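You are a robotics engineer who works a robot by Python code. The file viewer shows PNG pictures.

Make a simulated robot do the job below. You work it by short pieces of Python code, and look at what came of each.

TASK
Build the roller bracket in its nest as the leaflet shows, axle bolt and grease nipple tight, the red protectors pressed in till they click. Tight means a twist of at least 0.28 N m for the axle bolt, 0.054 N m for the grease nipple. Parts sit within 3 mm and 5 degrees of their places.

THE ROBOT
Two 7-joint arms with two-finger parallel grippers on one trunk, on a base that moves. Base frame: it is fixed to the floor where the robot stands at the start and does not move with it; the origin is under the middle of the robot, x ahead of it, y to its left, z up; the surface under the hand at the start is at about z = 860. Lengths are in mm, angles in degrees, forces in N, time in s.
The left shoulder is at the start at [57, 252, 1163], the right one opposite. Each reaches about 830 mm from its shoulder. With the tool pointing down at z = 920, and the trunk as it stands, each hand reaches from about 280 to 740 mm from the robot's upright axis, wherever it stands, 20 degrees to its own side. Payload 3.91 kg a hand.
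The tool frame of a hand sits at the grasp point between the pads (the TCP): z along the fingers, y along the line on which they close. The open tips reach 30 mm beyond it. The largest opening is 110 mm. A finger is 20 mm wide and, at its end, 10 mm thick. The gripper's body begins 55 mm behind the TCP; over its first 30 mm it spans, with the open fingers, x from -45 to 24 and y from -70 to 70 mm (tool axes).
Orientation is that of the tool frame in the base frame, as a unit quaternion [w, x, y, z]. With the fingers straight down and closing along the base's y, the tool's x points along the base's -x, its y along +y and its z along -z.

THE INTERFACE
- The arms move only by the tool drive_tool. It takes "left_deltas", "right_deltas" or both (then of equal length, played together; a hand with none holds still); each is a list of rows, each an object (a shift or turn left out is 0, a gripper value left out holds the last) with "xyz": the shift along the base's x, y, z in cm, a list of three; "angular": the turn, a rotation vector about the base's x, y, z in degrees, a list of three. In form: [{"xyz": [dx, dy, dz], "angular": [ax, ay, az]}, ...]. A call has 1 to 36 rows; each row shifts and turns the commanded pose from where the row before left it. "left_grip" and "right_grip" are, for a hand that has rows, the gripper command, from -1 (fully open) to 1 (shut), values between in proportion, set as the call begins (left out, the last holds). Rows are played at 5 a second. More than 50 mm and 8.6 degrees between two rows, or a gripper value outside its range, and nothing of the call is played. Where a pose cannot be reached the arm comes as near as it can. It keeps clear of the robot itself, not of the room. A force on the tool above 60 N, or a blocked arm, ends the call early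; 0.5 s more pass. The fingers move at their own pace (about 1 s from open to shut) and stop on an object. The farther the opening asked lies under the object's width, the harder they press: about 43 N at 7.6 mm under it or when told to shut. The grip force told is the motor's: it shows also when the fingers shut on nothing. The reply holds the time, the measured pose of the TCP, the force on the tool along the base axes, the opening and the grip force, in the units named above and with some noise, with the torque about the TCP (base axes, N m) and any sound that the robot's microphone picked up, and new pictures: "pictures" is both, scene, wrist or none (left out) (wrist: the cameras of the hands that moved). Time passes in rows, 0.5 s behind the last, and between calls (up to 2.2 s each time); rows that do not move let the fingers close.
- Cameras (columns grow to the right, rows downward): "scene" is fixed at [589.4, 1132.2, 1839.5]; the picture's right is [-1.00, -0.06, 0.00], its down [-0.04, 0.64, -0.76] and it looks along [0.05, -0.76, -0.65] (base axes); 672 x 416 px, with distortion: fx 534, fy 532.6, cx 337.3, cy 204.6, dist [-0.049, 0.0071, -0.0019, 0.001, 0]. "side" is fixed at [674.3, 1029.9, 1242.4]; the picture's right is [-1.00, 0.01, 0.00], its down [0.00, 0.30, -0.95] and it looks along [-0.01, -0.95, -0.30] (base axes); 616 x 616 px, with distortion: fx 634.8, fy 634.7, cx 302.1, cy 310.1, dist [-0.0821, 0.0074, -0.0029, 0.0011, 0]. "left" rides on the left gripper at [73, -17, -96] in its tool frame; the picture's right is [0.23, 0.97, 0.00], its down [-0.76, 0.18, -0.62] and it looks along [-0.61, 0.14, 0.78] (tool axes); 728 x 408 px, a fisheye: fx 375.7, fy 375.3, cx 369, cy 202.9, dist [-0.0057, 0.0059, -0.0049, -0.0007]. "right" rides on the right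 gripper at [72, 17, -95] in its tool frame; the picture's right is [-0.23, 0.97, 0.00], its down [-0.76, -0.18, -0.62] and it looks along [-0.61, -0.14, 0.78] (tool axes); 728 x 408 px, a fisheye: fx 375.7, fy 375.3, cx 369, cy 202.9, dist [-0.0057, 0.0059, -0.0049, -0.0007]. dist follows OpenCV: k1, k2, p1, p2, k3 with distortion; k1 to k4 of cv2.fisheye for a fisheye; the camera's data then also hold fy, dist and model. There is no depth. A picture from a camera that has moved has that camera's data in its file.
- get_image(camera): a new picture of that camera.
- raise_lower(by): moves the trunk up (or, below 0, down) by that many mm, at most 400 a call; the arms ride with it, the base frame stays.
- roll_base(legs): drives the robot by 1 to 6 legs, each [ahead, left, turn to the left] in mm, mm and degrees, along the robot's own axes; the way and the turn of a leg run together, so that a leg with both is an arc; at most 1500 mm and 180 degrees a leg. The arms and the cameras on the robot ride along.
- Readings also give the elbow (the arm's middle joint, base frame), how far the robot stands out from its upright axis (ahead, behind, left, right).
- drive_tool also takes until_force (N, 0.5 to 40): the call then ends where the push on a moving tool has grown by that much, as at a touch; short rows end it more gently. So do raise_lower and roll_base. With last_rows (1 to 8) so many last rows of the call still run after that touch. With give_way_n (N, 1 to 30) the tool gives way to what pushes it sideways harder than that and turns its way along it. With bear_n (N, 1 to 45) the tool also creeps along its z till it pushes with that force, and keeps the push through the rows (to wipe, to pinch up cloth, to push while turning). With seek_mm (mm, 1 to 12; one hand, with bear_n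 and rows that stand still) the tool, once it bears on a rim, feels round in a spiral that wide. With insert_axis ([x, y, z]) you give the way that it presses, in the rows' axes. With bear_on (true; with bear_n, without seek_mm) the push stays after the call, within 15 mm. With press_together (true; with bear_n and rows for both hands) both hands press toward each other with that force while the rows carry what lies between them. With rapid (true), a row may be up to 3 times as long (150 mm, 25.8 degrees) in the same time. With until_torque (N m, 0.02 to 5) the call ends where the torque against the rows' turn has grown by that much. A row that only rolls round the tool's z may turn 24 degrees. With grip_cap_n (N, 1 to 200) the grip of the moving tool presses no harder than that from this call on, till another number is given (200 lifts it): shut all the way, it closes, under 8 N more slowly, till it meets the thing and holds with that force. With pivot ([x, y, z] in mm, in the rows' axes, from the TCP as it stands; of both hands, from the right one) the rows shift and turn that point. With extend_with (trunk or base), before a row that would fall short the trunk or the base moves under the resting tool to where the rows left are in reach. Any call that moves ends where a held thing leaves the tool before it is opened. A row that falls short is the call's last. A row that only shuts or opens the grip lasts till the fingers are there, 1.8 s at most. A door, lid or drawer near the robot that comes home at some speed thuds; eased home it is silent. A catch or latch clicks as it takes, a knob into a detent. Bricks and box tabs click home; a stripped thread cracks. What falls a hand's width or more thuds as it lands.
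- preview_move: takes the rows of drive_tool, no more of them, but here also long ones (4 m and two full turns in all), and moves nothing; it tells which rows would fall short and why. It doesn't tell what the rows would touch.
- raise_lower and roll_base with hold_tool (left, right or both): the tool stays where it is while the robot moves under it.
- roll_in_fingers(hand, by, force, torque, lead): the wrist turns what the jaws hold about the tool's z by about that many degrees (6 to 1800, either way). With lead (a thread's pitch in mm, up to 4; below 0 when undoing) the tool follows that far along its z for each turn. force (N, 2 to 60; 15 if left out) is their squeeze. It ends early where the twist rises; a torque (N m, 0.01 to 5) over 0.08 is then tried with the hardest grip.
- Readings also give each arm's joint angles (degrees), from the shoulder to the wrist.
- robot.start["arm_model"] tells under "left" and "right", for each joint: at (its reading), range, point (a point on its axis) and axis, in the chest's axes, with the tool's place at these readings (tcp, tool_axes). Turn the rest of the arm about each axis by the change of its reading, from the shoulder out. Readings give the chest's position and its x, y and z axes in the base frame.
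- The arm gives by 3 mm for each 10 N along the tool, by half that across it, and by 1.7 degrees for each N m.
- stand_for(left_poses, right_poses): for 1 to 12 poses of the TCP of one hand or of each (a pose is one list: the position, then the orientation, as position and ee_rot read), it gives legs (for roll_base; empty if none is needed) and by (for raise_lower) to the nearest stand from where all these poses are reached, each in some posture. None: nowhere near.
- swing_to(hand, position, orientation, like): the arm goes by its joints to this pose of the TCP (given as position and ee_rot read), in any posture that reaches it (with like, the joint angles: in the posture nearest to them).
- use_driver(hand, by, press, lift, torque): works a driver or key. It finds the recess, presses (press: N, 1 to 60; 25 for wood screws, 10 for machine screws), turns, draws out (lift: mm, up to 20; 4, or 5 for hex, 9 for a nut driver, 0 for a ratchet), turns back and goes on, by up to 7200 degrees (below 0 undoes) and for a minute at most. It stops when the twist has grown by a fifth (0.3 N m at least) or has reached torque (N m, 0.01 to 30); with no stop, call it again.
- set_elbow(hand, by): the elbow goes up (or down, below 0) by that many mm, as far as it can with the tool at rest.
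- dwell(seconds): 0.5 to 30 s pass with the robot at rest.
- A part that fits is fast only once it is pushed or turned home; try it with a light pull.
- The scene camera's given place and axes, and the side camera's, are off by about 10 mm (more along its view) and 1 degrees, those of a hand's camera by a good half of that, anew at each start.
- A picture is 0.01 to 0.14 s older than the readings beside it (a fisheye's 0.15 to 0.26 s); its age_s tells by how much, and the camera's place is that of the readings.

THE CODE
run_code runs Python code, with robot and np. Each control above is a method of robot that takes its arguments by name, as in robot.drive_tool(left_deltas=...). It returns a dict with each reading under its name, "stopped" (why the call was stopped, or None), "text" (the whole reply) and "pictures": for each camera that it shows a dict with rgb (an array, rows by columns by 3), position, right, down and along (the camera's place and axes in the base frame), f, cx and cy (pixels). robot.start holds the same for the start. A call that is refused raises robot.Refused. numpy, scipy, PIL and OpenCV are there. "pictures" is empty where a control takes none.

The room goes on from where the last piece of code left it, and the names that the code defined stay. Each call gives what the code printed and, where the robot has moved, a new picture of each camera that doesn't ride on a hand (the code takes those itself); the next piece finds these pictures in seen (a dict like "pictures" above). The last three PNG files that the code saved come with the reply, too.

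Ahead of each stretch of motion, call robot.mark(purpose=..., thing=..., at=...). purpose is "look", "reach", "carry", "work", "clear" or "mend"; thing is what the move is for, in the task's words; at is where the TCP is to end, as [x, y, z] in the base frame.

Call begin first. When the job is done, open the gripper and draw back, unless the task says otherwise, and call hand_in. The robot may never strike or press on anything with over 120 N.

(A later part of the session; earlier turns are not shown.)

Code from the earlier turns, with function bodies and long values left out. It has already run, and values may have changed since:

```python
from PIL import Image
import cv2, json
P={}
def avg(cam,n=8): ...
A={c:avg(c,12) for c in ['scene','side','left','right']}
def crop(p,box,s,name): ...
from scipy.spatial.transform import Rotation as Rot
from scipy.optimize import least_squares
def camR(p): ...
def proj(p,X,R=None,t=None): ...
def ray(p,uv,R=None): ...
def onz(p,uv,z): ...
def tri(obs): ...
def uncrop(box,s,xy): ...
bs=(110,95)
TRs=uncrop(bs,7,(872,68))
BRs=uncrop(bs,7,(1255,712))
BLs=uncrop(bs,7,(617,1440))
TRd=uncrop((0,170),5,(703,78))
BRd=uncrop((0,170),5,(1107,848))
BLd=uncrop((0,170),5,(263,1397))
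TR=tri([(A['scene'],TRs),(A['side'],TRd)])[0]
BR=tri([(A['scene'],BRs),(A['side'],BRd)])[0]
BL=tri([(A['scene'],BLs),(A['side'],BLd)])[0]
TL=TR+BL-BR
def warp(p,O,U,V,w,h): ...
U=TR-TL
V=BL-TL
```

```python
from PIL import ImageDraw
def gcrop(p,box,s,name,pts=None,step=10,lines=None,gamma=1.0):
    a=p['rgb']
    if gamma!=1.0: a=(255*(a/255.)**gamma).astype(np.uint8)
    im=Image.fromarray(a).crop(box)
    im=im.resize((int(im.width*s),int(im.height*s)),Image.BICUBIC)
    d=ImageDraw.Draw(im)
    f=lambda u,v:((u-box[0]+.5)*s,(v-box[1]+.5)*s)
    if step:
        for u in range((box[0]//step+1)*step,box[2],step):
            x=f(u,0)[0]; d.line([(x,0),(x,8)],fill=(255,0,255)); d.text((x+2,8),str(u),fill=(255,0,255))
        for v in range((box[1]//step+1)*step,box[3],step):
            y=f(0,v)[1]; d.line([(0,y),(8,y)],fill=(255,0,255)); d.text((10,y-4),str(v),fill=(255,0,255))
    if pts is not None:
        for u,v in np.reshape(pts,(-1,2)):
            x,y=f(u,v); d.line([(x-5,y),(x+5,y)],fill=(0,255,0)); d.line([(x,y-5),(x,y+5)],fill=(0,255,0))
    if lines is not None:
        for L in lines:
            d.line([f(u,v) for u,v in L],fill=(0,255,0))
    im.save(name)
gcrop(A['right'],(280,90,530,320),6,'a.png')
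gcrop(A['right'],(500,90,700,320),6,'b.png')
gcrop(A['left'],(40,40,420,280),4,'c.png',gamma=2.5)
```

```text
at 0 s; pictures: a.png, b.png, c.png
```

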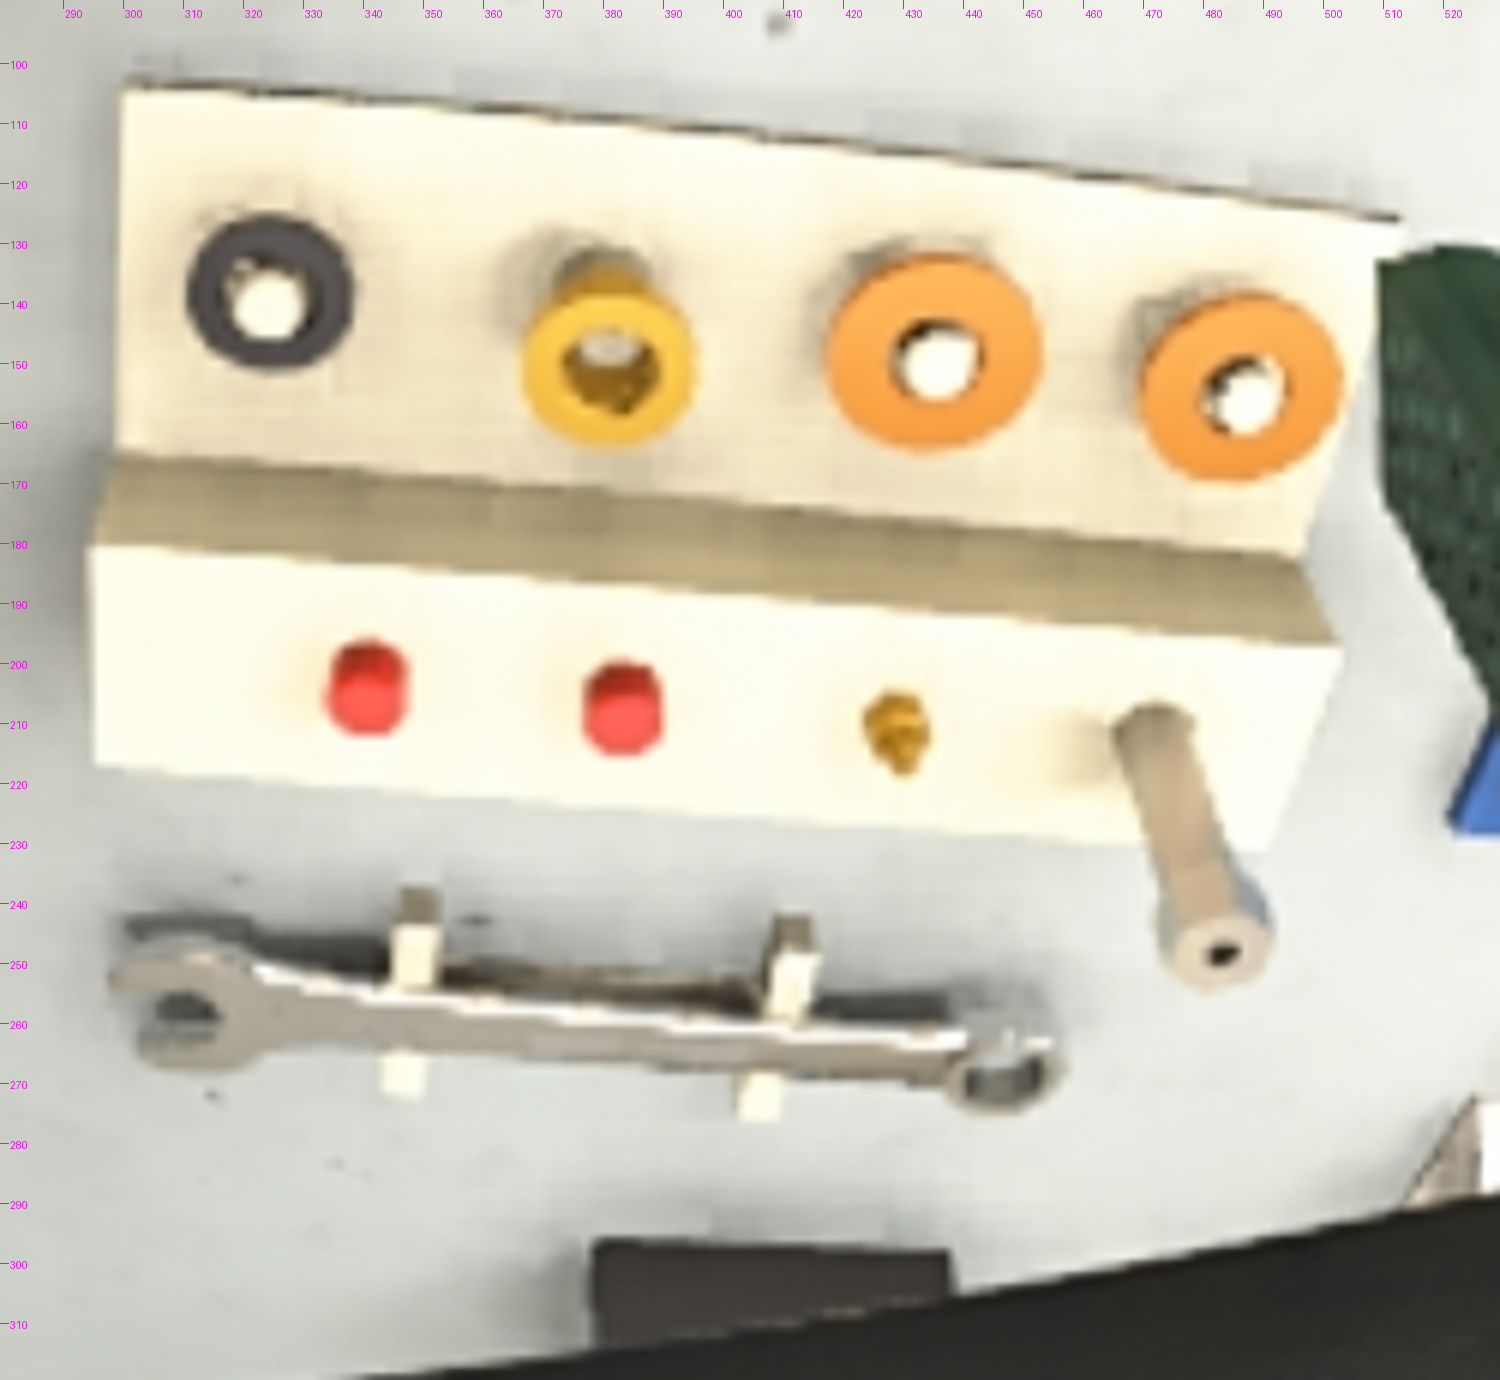

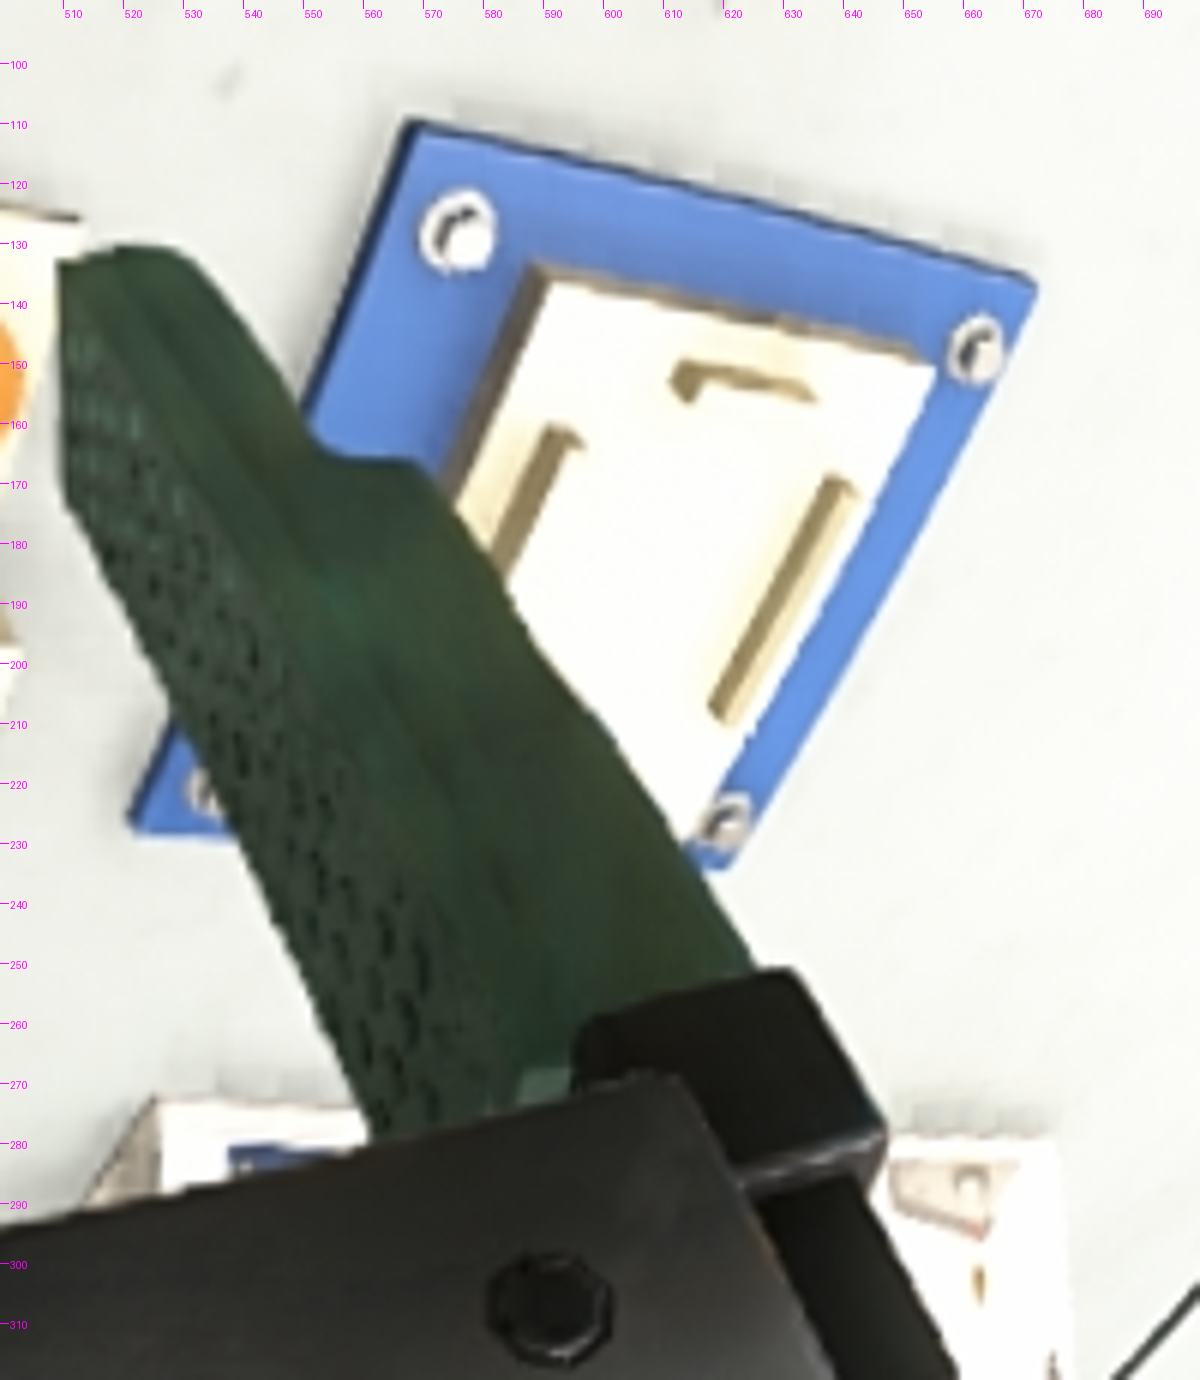

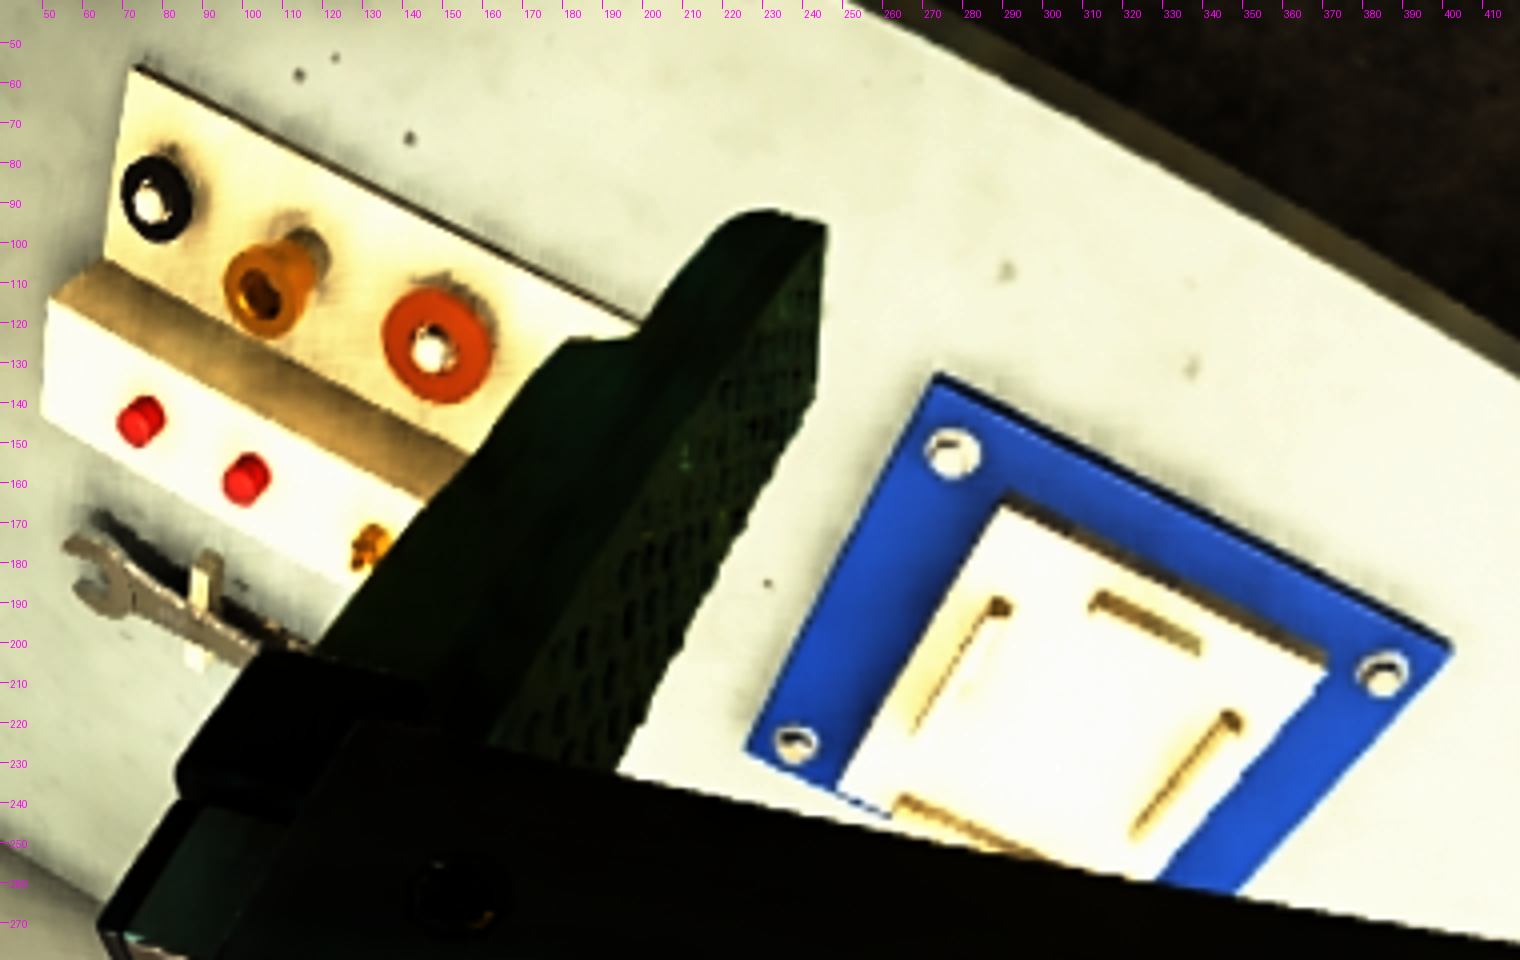

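```python
def U_(box,s,d): return {k:uncrop(box,s,v) for k,v in d.items()}
obs0={}
obs0['scene']=U_((240,110),7,dict(bNR=(1050,717),bNL=(873,1055),bFL=(398,912),bFR=(612,596),cNR=(965,735),cNL=(850,945),cFL=(480,838),cFR=(622,640),tNR=(1200,277),tNL=(1022,600),kFR=(925,152),kNR=(1042,175),kFL=(720,456),kNL=(842,485),bolt=(820,299),red1=(947,208),red2=(907,267),blk=(1109,274),cu1=(1017,430),cu2=(967,513),bush=(1068,318),H=(206,145),hR=(329,141),hL=(281,197),pR=(420,126),pL=(327,252),qL=(330,387),qR=(428,268)))
obs0['side']=U_((170,245),6,dict(bNR=(1308,617),bNL=(1146,893),bFL=(412,793),cNR=(1202,608),cNL=(1095,773),cFL=(528,700),tNR=(1380,313),tNL=(1234,538),kFR=(1022,195),kNR=(1165,205),kFL=(812,381),kNL=(983,398),bolt=(939,160),red1=(1062,204),red2=(1026,240),cu1=(1192,393),cu2=(1147,450),bush=(1232,290),H=(115,137),hR=(272,130),hL=(210,161),pR=(392,127),pL=(272,195),qL=(275,414),qR=(397,335)))
obs0['right']={**U_((280,90),6,dict(tNR=(124,90),tNL=(1407,225),kNR=(88,546),kFR=(95,765),kNL=(1342,648),kFL=(1268,850),bolt=(1222,954),red1=(367,706),red2=(623,725),blk=(271,297),cu1=(935,356),cu2=(1241,390),bush=(610,370),qR=(592,1238),qL=(949,1250))),**U_((500,90),6,dict(bNR=(420,127),bNL=(1038,288),bFL=(728,870),bFR=(137,834),cNR=(548,281),cNL=(936,368),lBR=(158,1100),lBL=(1058,1138)))}
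obs0['left']=U_((40,40),4,dict(bNR=(934,383),bNL=(1455,652),bFR=(744,750),cNR=(1002,504),cNL=(1329,675),cFR=(836,787),tNR=(133,69),kNR=(50,297),kFR=(41,413),blk=(156,199),bush=(262,294),cu1=(437,346),red1=(136,427),red2=(242,486)))
obs0['scene'].update(lTR=TRs,lBR=BRs,lBL=BLs); obs0['side'].update(lTR=TRd,lBR=BRd,lBL=BLd)
VIEWS=[(c,A[c],obs0[c]) for c in A]
CAMS=['scene','side','left','right']
CAL={c:np.zeros(6) for c in CAMS}
def cor(p,c,cal=None):
    x=CAL[c] if cal is None else cal
    R=camR(p); q=dict(p); R2=R@Rot.from_rotvec(np.radians(x[3:])).as_matrix()
    q['position']=p['position']+R@x[:3]; q['right'],q['down'],q['along']=R2.T
    return q
def BA(VIEWS,extra=None):
    names=sorted({k for _,_,o in VIEWS for k in o if sum(k in oo for _,_,oo in VIEWS)>1})
    X0=np.array([tri([(cor(p,c),o[k]) for c,p,o in VIEWS if k in o])[0] for k in names])
    def f(x):
        cal={c:x[6*i:6*i+6] for i,c in enumerate(CAMS)}; X=dict(zip(names,x[24:].reshape(-1,3))); r=[]
        for c,p,o in VIEWS:
            ks=[k for k in o if k in X]
            r.append(((proj(cor(p,c,cal[c]),np.array([X[k] for k in ks]))-np.array([o[k] for k in ks]))/0.5).ravel())
        for c in CAMS:
            s=np.array([7,7,12,.7,.7,.7]) if c in('scene','side') else np.array([3.5,3.5,5,.35,.35,.35])
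            r.append(cal[c]/s)
        for grp in [('bNR','bNL','bFL','bFR'),('cNR','cNL','cFL','cFR'),('kFR','kNR','kFL','kNL'),('tNR','tNL'),('qL','qR'),('lBR','lBL'),('cu1','cu2'),('H','hR','hL')]:
            z=np.array([X[k][2] for k in grp]); r.append((z-z.mean())/0.3)
        if extra: r.append(extra(cal,X))
        return np.concatenate(r)
    s=least_squares(f,np.r_[np.concatenate([CAL[c] for c in CAMS]),X0.ravel()],loss='soft_l1')
    return {c:s.x[6*i:6*i+6] for i,c in enumerate(CAMS)},dict(zip(names,s.x[24:].reshape(-1,3))),s
np.set_printoptions(precision=2,suppress=True,linewidth=160)
cal,X,s=BA(VIEWS)
print(cal, np.sqrt(np.mean(s.fun**2)))
for k in X: print(k,X[k])
gcrop(A['right'],(140,110,660,350),3,'a.png',gamma=.6,step=20)
gcrop(A['left'],(100,70,640,320),3,'b.png',gamma=.6,step=20)
gcrop(A['side'],(400,30,616,220),7,'c.png',gamma=.8)
```

```text
{'scene': array([ 0.9 ,  1.01, -1.38, -0.68, -0.1 , -0.43]), 'side': array([-1.79,  0.51, -1.53, -0.08,  0.42, -0.2 ]), 'left': array([-3.12,  3.19,  4.06,  0.03, -0.06, -0.98]), 'right': array([  0.43,  -5.17, -10.61,   0.4 ,  -0.11,   0.01])} 0.5033410443884692
H [ 891.57 -237.71  938.35]
bFL [758.85 158.16 865.99]
bFR [695.07 -29.07 866.09]
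bNL [581.69 218.23 866.03]
bNR [517.84  32.21 866.02]
blk [ 491.27 -258.15  877.37]
bolt [ 616.49 -107.67  962.47]
bush [ 511.53 -198.77  894.79]
cFL [731.09 129.33 878.59]
cFR [690.12  11.   878.59]
cNL [591.03 176.25 878.62]
cNR [550.7   59.6  878.42]
cu1 [ 531.7  -139.52  877.21]
cu2 [552.   -80.5  877.21]
hL [ 853.58 -200.65  938.38]
hR [ 838.54 -245.84  938.38]
kFL [655.58 -83.67 898.53]
kFR [ 575.18 -320.05  898.47]
kNL [603.75 -66.83 898.48]
kNR [ 523.62 -302.32  898.45]
lBL [962.14 373.07 863.69]
lBR [803.23 -14.76 863.62]
lTR [ 941.79  -74.49 1122.79]
pL [ 828.43 -162.83  936.69]
pR [ 799.61 -265.86  934.96]
qL [ 830.9  -167.59  860.12]
qR [ 799.18 -263.91  860.03]
red1 [ 564.95 -258.21  909.08]
red2 [ 581.21 -211.4   908.59]
tNL [529.11 -40.72 864.08]
tNR [ 449.02 -275.43  864.25]
at 0 s; pictures: a.png, b.png, c.png
```

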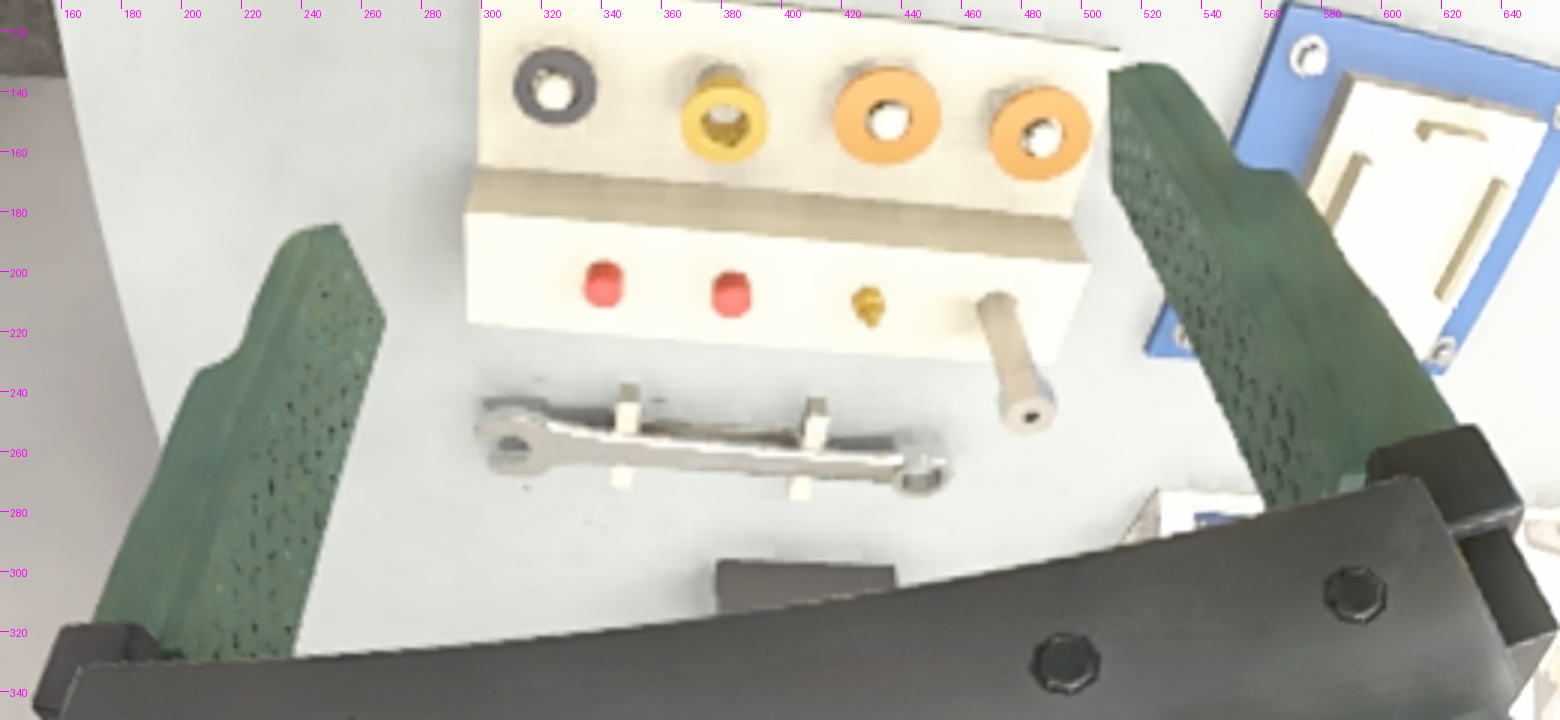

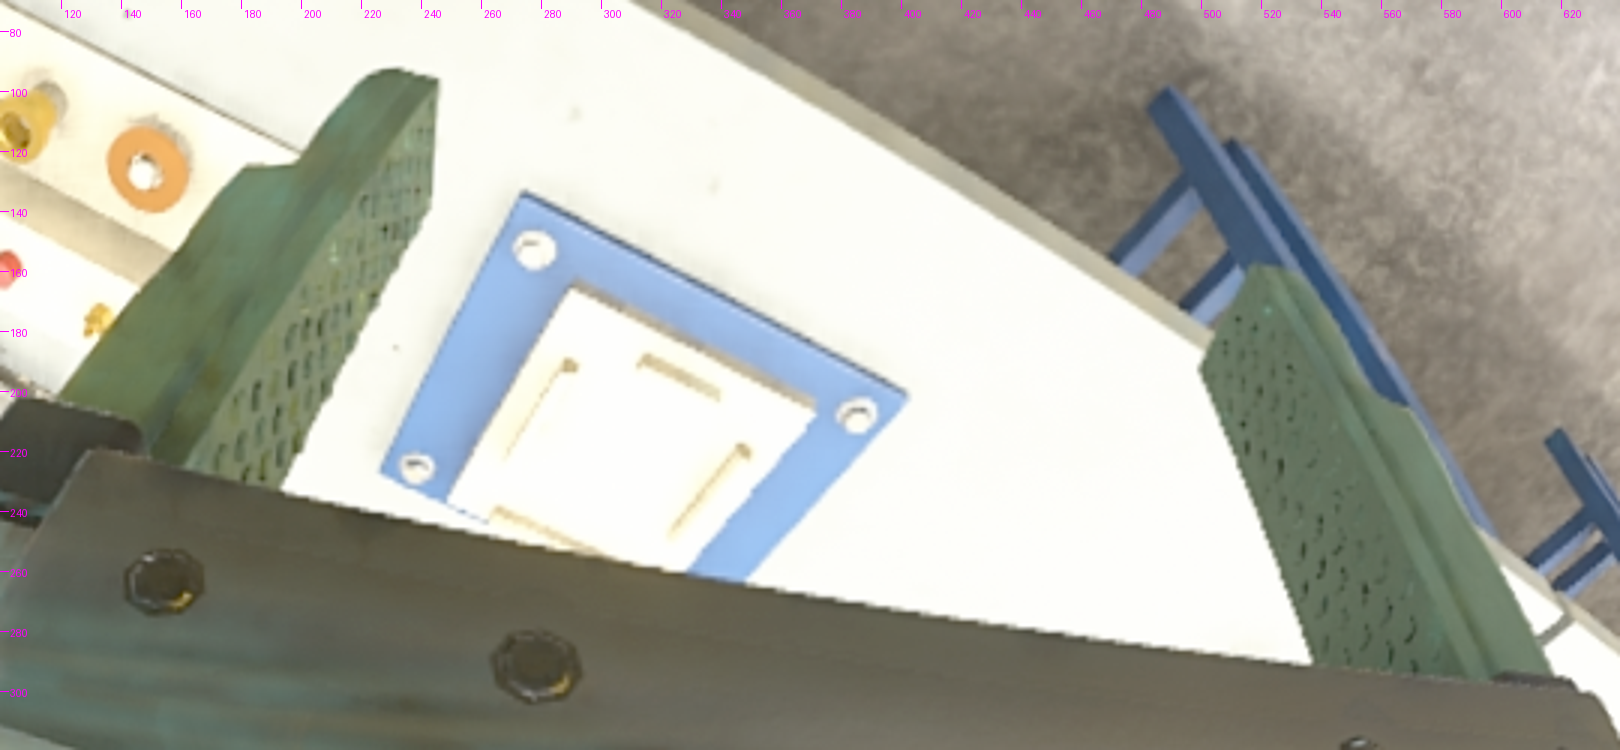

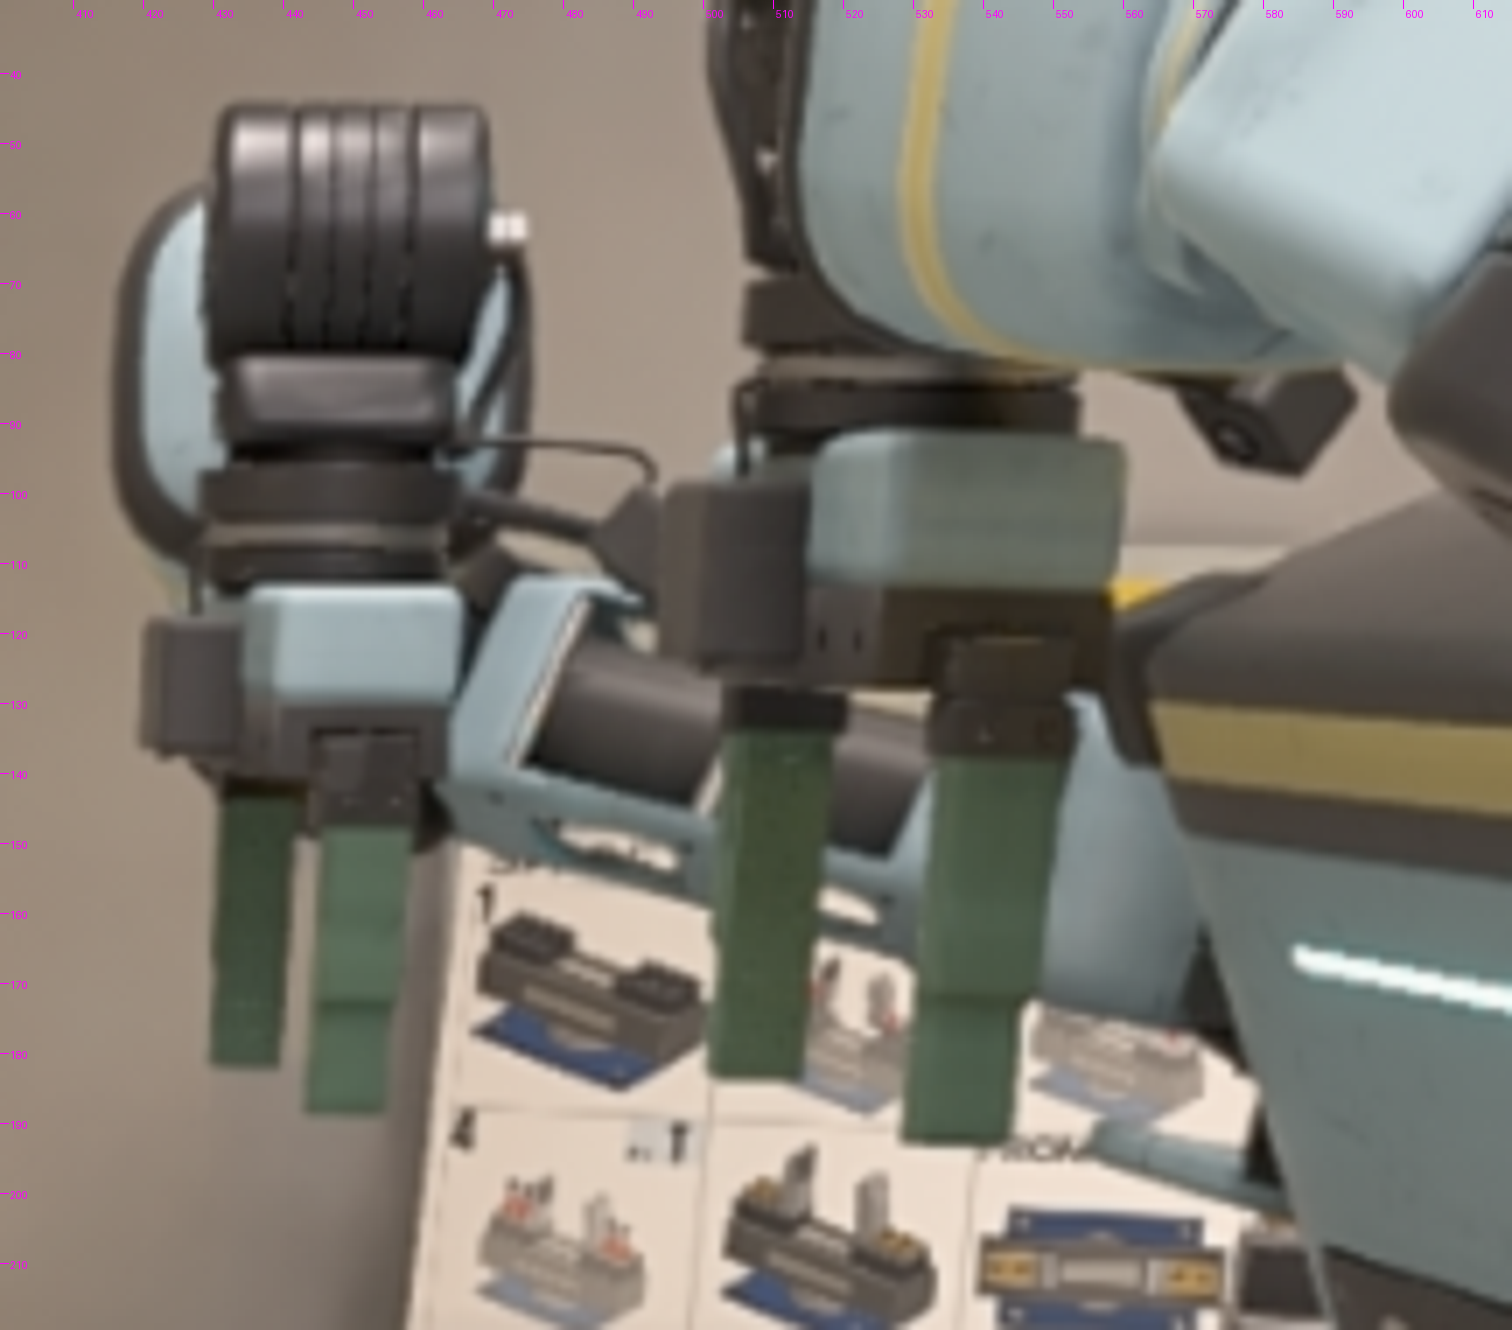

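```python
def q2R(q): return Rot.from_quat([q[1],q[2],q[3],q[0]]).as_matrix()
def R2q(R): q=Rot.from_matrix(R).as_quat(); return [float(q[3]),float(q[0]),float(q[1]),float(q[2])]
r=robot.get_image(camera='right'); print(r.keys())
S0=robot.start
FING=[] # (cam, pic, tcp pos, R, [(sx,y,uv)])
def fo(box,s,l): return [(a,b,uncrop(box,s,c)) for a,b,c in l]
FING.append(('right',A['right'],np.array(S0['right_position']),q2R(S0['right_ee_rot']),fo((140,110),3,[(1,-55,(339,224)),(-1,-55,(387,321)),(1,55,(1108,69)),(-1,55,(1113,191))])))
FING.append(('left',A['left'],np.array(S0['left_position']),q2R(S0['left_ee_rot']),fo((100,70),3,[(1,-55,(439,78)),(-1,-55,(432,207)),(1,55,(1250,264)),(-1,55,(1199,369))])))
FING.append(('side',A['side'],np.array(S0['right_position']),q2R(S0['right_ee_rot']),fo((400,30),7,[(-1,-55,(210,1066)),(1,-55,(281,1067)),(-1,55,(304,1110)),(1,63,(386,1113))])))
FING.append(('side',A['side'],np.array(S0['left_position']),q2R(S0['left_ee_rot']),fo((400,30),7,[(-1,-55,(715,1080)),(1,-55,(804,1080)),(-1,55,(902,1141)),(1,63,(1011,1145))])))
def fres(cal,X=None,hw=10,tz=30):
    r=[]
    for c,p,t,R,l in FING:
        q=cor(p,c,cal[c])
        for sx,y,uv in l: r.append((proj(q,t+R@np.array([sx*hw,y,tz]))-uv)/(1.5 if c!='side' else .7))
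    return np.concatenate(r)
print(fres(CAL).reshape(-1,8)); print(fres(cal).reshape(-1,8))
cal,X,s=BA(VIEWS,fres)
print(cal, np.sqrt(np.mean(s.fun**2))); print(fres(cal).reshape(-1,8))
for k in X: print(k,X[k])
for h in ['left','right']:
    R=q2R(S0[h+'_ee_rot']); print(h,R.T@(A[h]['position']-S0[h+'_position']),R.T@(P[h]['position']-S0[h+'_position']), R.T@camR(A[h]))
```

```text
dict_keys(['stopped', 'text', 'taken', 'pictures'])
[[-12.68 -17.24 -10.74 -13.42   1.01 -20.77   0.92 -17.69]
 [ -8.31   3.73  -8.04   5.    -6.16   0.3   -7.38   2.02]
 [  9.26  -1.21   9.08  -1.34   8.09  -1.35   8.48  -1.18]
 [  9.59  -2.37   9.91  -2.22   8.09  -2.63   9.66  -2.26]]
[[-7.33 -5.73 -6.22 -3.94 -5.04 -6.27 -5.02 -5.66]
 [-3.62 -5.39 -4.33 -2.91  1.55 -3.71 -0.54 -1.44]
 [ 4.07 -1.67  3.84 -1.73  2.89 -1.75  3.22 -1.5 ]
 [ 4.26 -2.37  4.48 -2.13  2.65 -2.51  4.08 -2.04]]
{'scene': array([ 0.44, -1.47, -3.97, -0.69,  0.07, -0.33]), 'side': array([-2.09, -1.54, -2.3 , -0.08,  0.64, -0.17]), 'left': array([-4.21,  2.11, -0.1 ,  0.19, -0.12, -0.79]), 'right': array([ -3.77,  -8.67, -13.66,   0.28,  -0.08,   0.16])} 0.5340066687286291
[[-0.07 -0.45  0.68  0.7  -0.27 -0.01 -0.71 -0.42]
 [ 0.43 -0.58 -0.32  0.97  0.79 -0.71 -0.87  0.83]
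 [ 0.53 -0.12  0.27 -0.19 -0.67 -0.08 -0.37  0.19]
 [ 0.52 -0.33  0.69 -0.09 -1.18 -0.25  0.18  0.24]]
H [ 887.44 -241.76  939.52]
bFL [755.82 155.46 866.89]
bFR [691.05 -32.24 866.96]
bNL [578.33 215.87 866.9 ]
bNR [513.68  29.5  866.9 ]
blk [ 486.06 -260.78  878.77]
bolt [ 611.96 -110.87  963.52]
bush [ 506.57 -201.61  895.98]
cFL [727.89 126.38 879.47]
cFR [686.08   7.93 879.47]
cNL [587.54 173.75 879.49]
cNR [546.73  56.91 879.31]
cu1 [ 527.   -142.42  878.25]
cu2 [547.49 -83.47 878.25]
hL [ 849.51 -204.52  939.55]
hR [ 834.26 -249.8   939.55]
kFL [651.3  -86.81 899.64]
kFR [ 569.89 -322.89  899.6 ]
kNL [599.37 -69.9  899.59]
kNR [ 518.36 -305.07  899.61]
lBL [960.28 370.76 864.91]
lBR [799.62 -17.93 864.82]
lTR [ 938.49  -78.21 1124.43]
pL [ 824.43 -166.53  937.87]
pR [ 795.14 -269.73  936.15]
qL [ 826.8  -171.01  861.26]
qR [ 794.64 -267.33  861.17]
red1 [ 559.82 -261.11  910.29]
red2 [ 576.29 -214.4   909.72]
tNL [524.64 -43.67 865.27]
tNR [ 443.83 -277.99  865.48]
left [ 72.  -17.2 -95.6] [ 72.  -17.2 -95.6] [[ 0.23 -0.76 -0.61]
 [ 0.97  0.18  0.14]
 [ 0.   -0.62  0.78]]
right [ 71.5  15.4 -94.2] [ 71.5  15.4 -94.2] [[-0.23 -0.76 -0.61]
 [ 0.97 -0.18 -0.14]
 [-0.   -0.62  0.78]]
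at 0 s; pictures: none, as the robot has not moved
```

```python
CAL=cal
C={c:cor(A[c],c) for c in A}
gcrop(A['side'],(170,450,260,540),14,'a.png')
gcrop(A['scene'],(250,315,310,375),20,'b.png')
gcrop(A['scene'],(245,112,310,177),20,'c.png',gamma=.6)
```

```text
at 0 s; pictures: a.png, b.png, c.png
```

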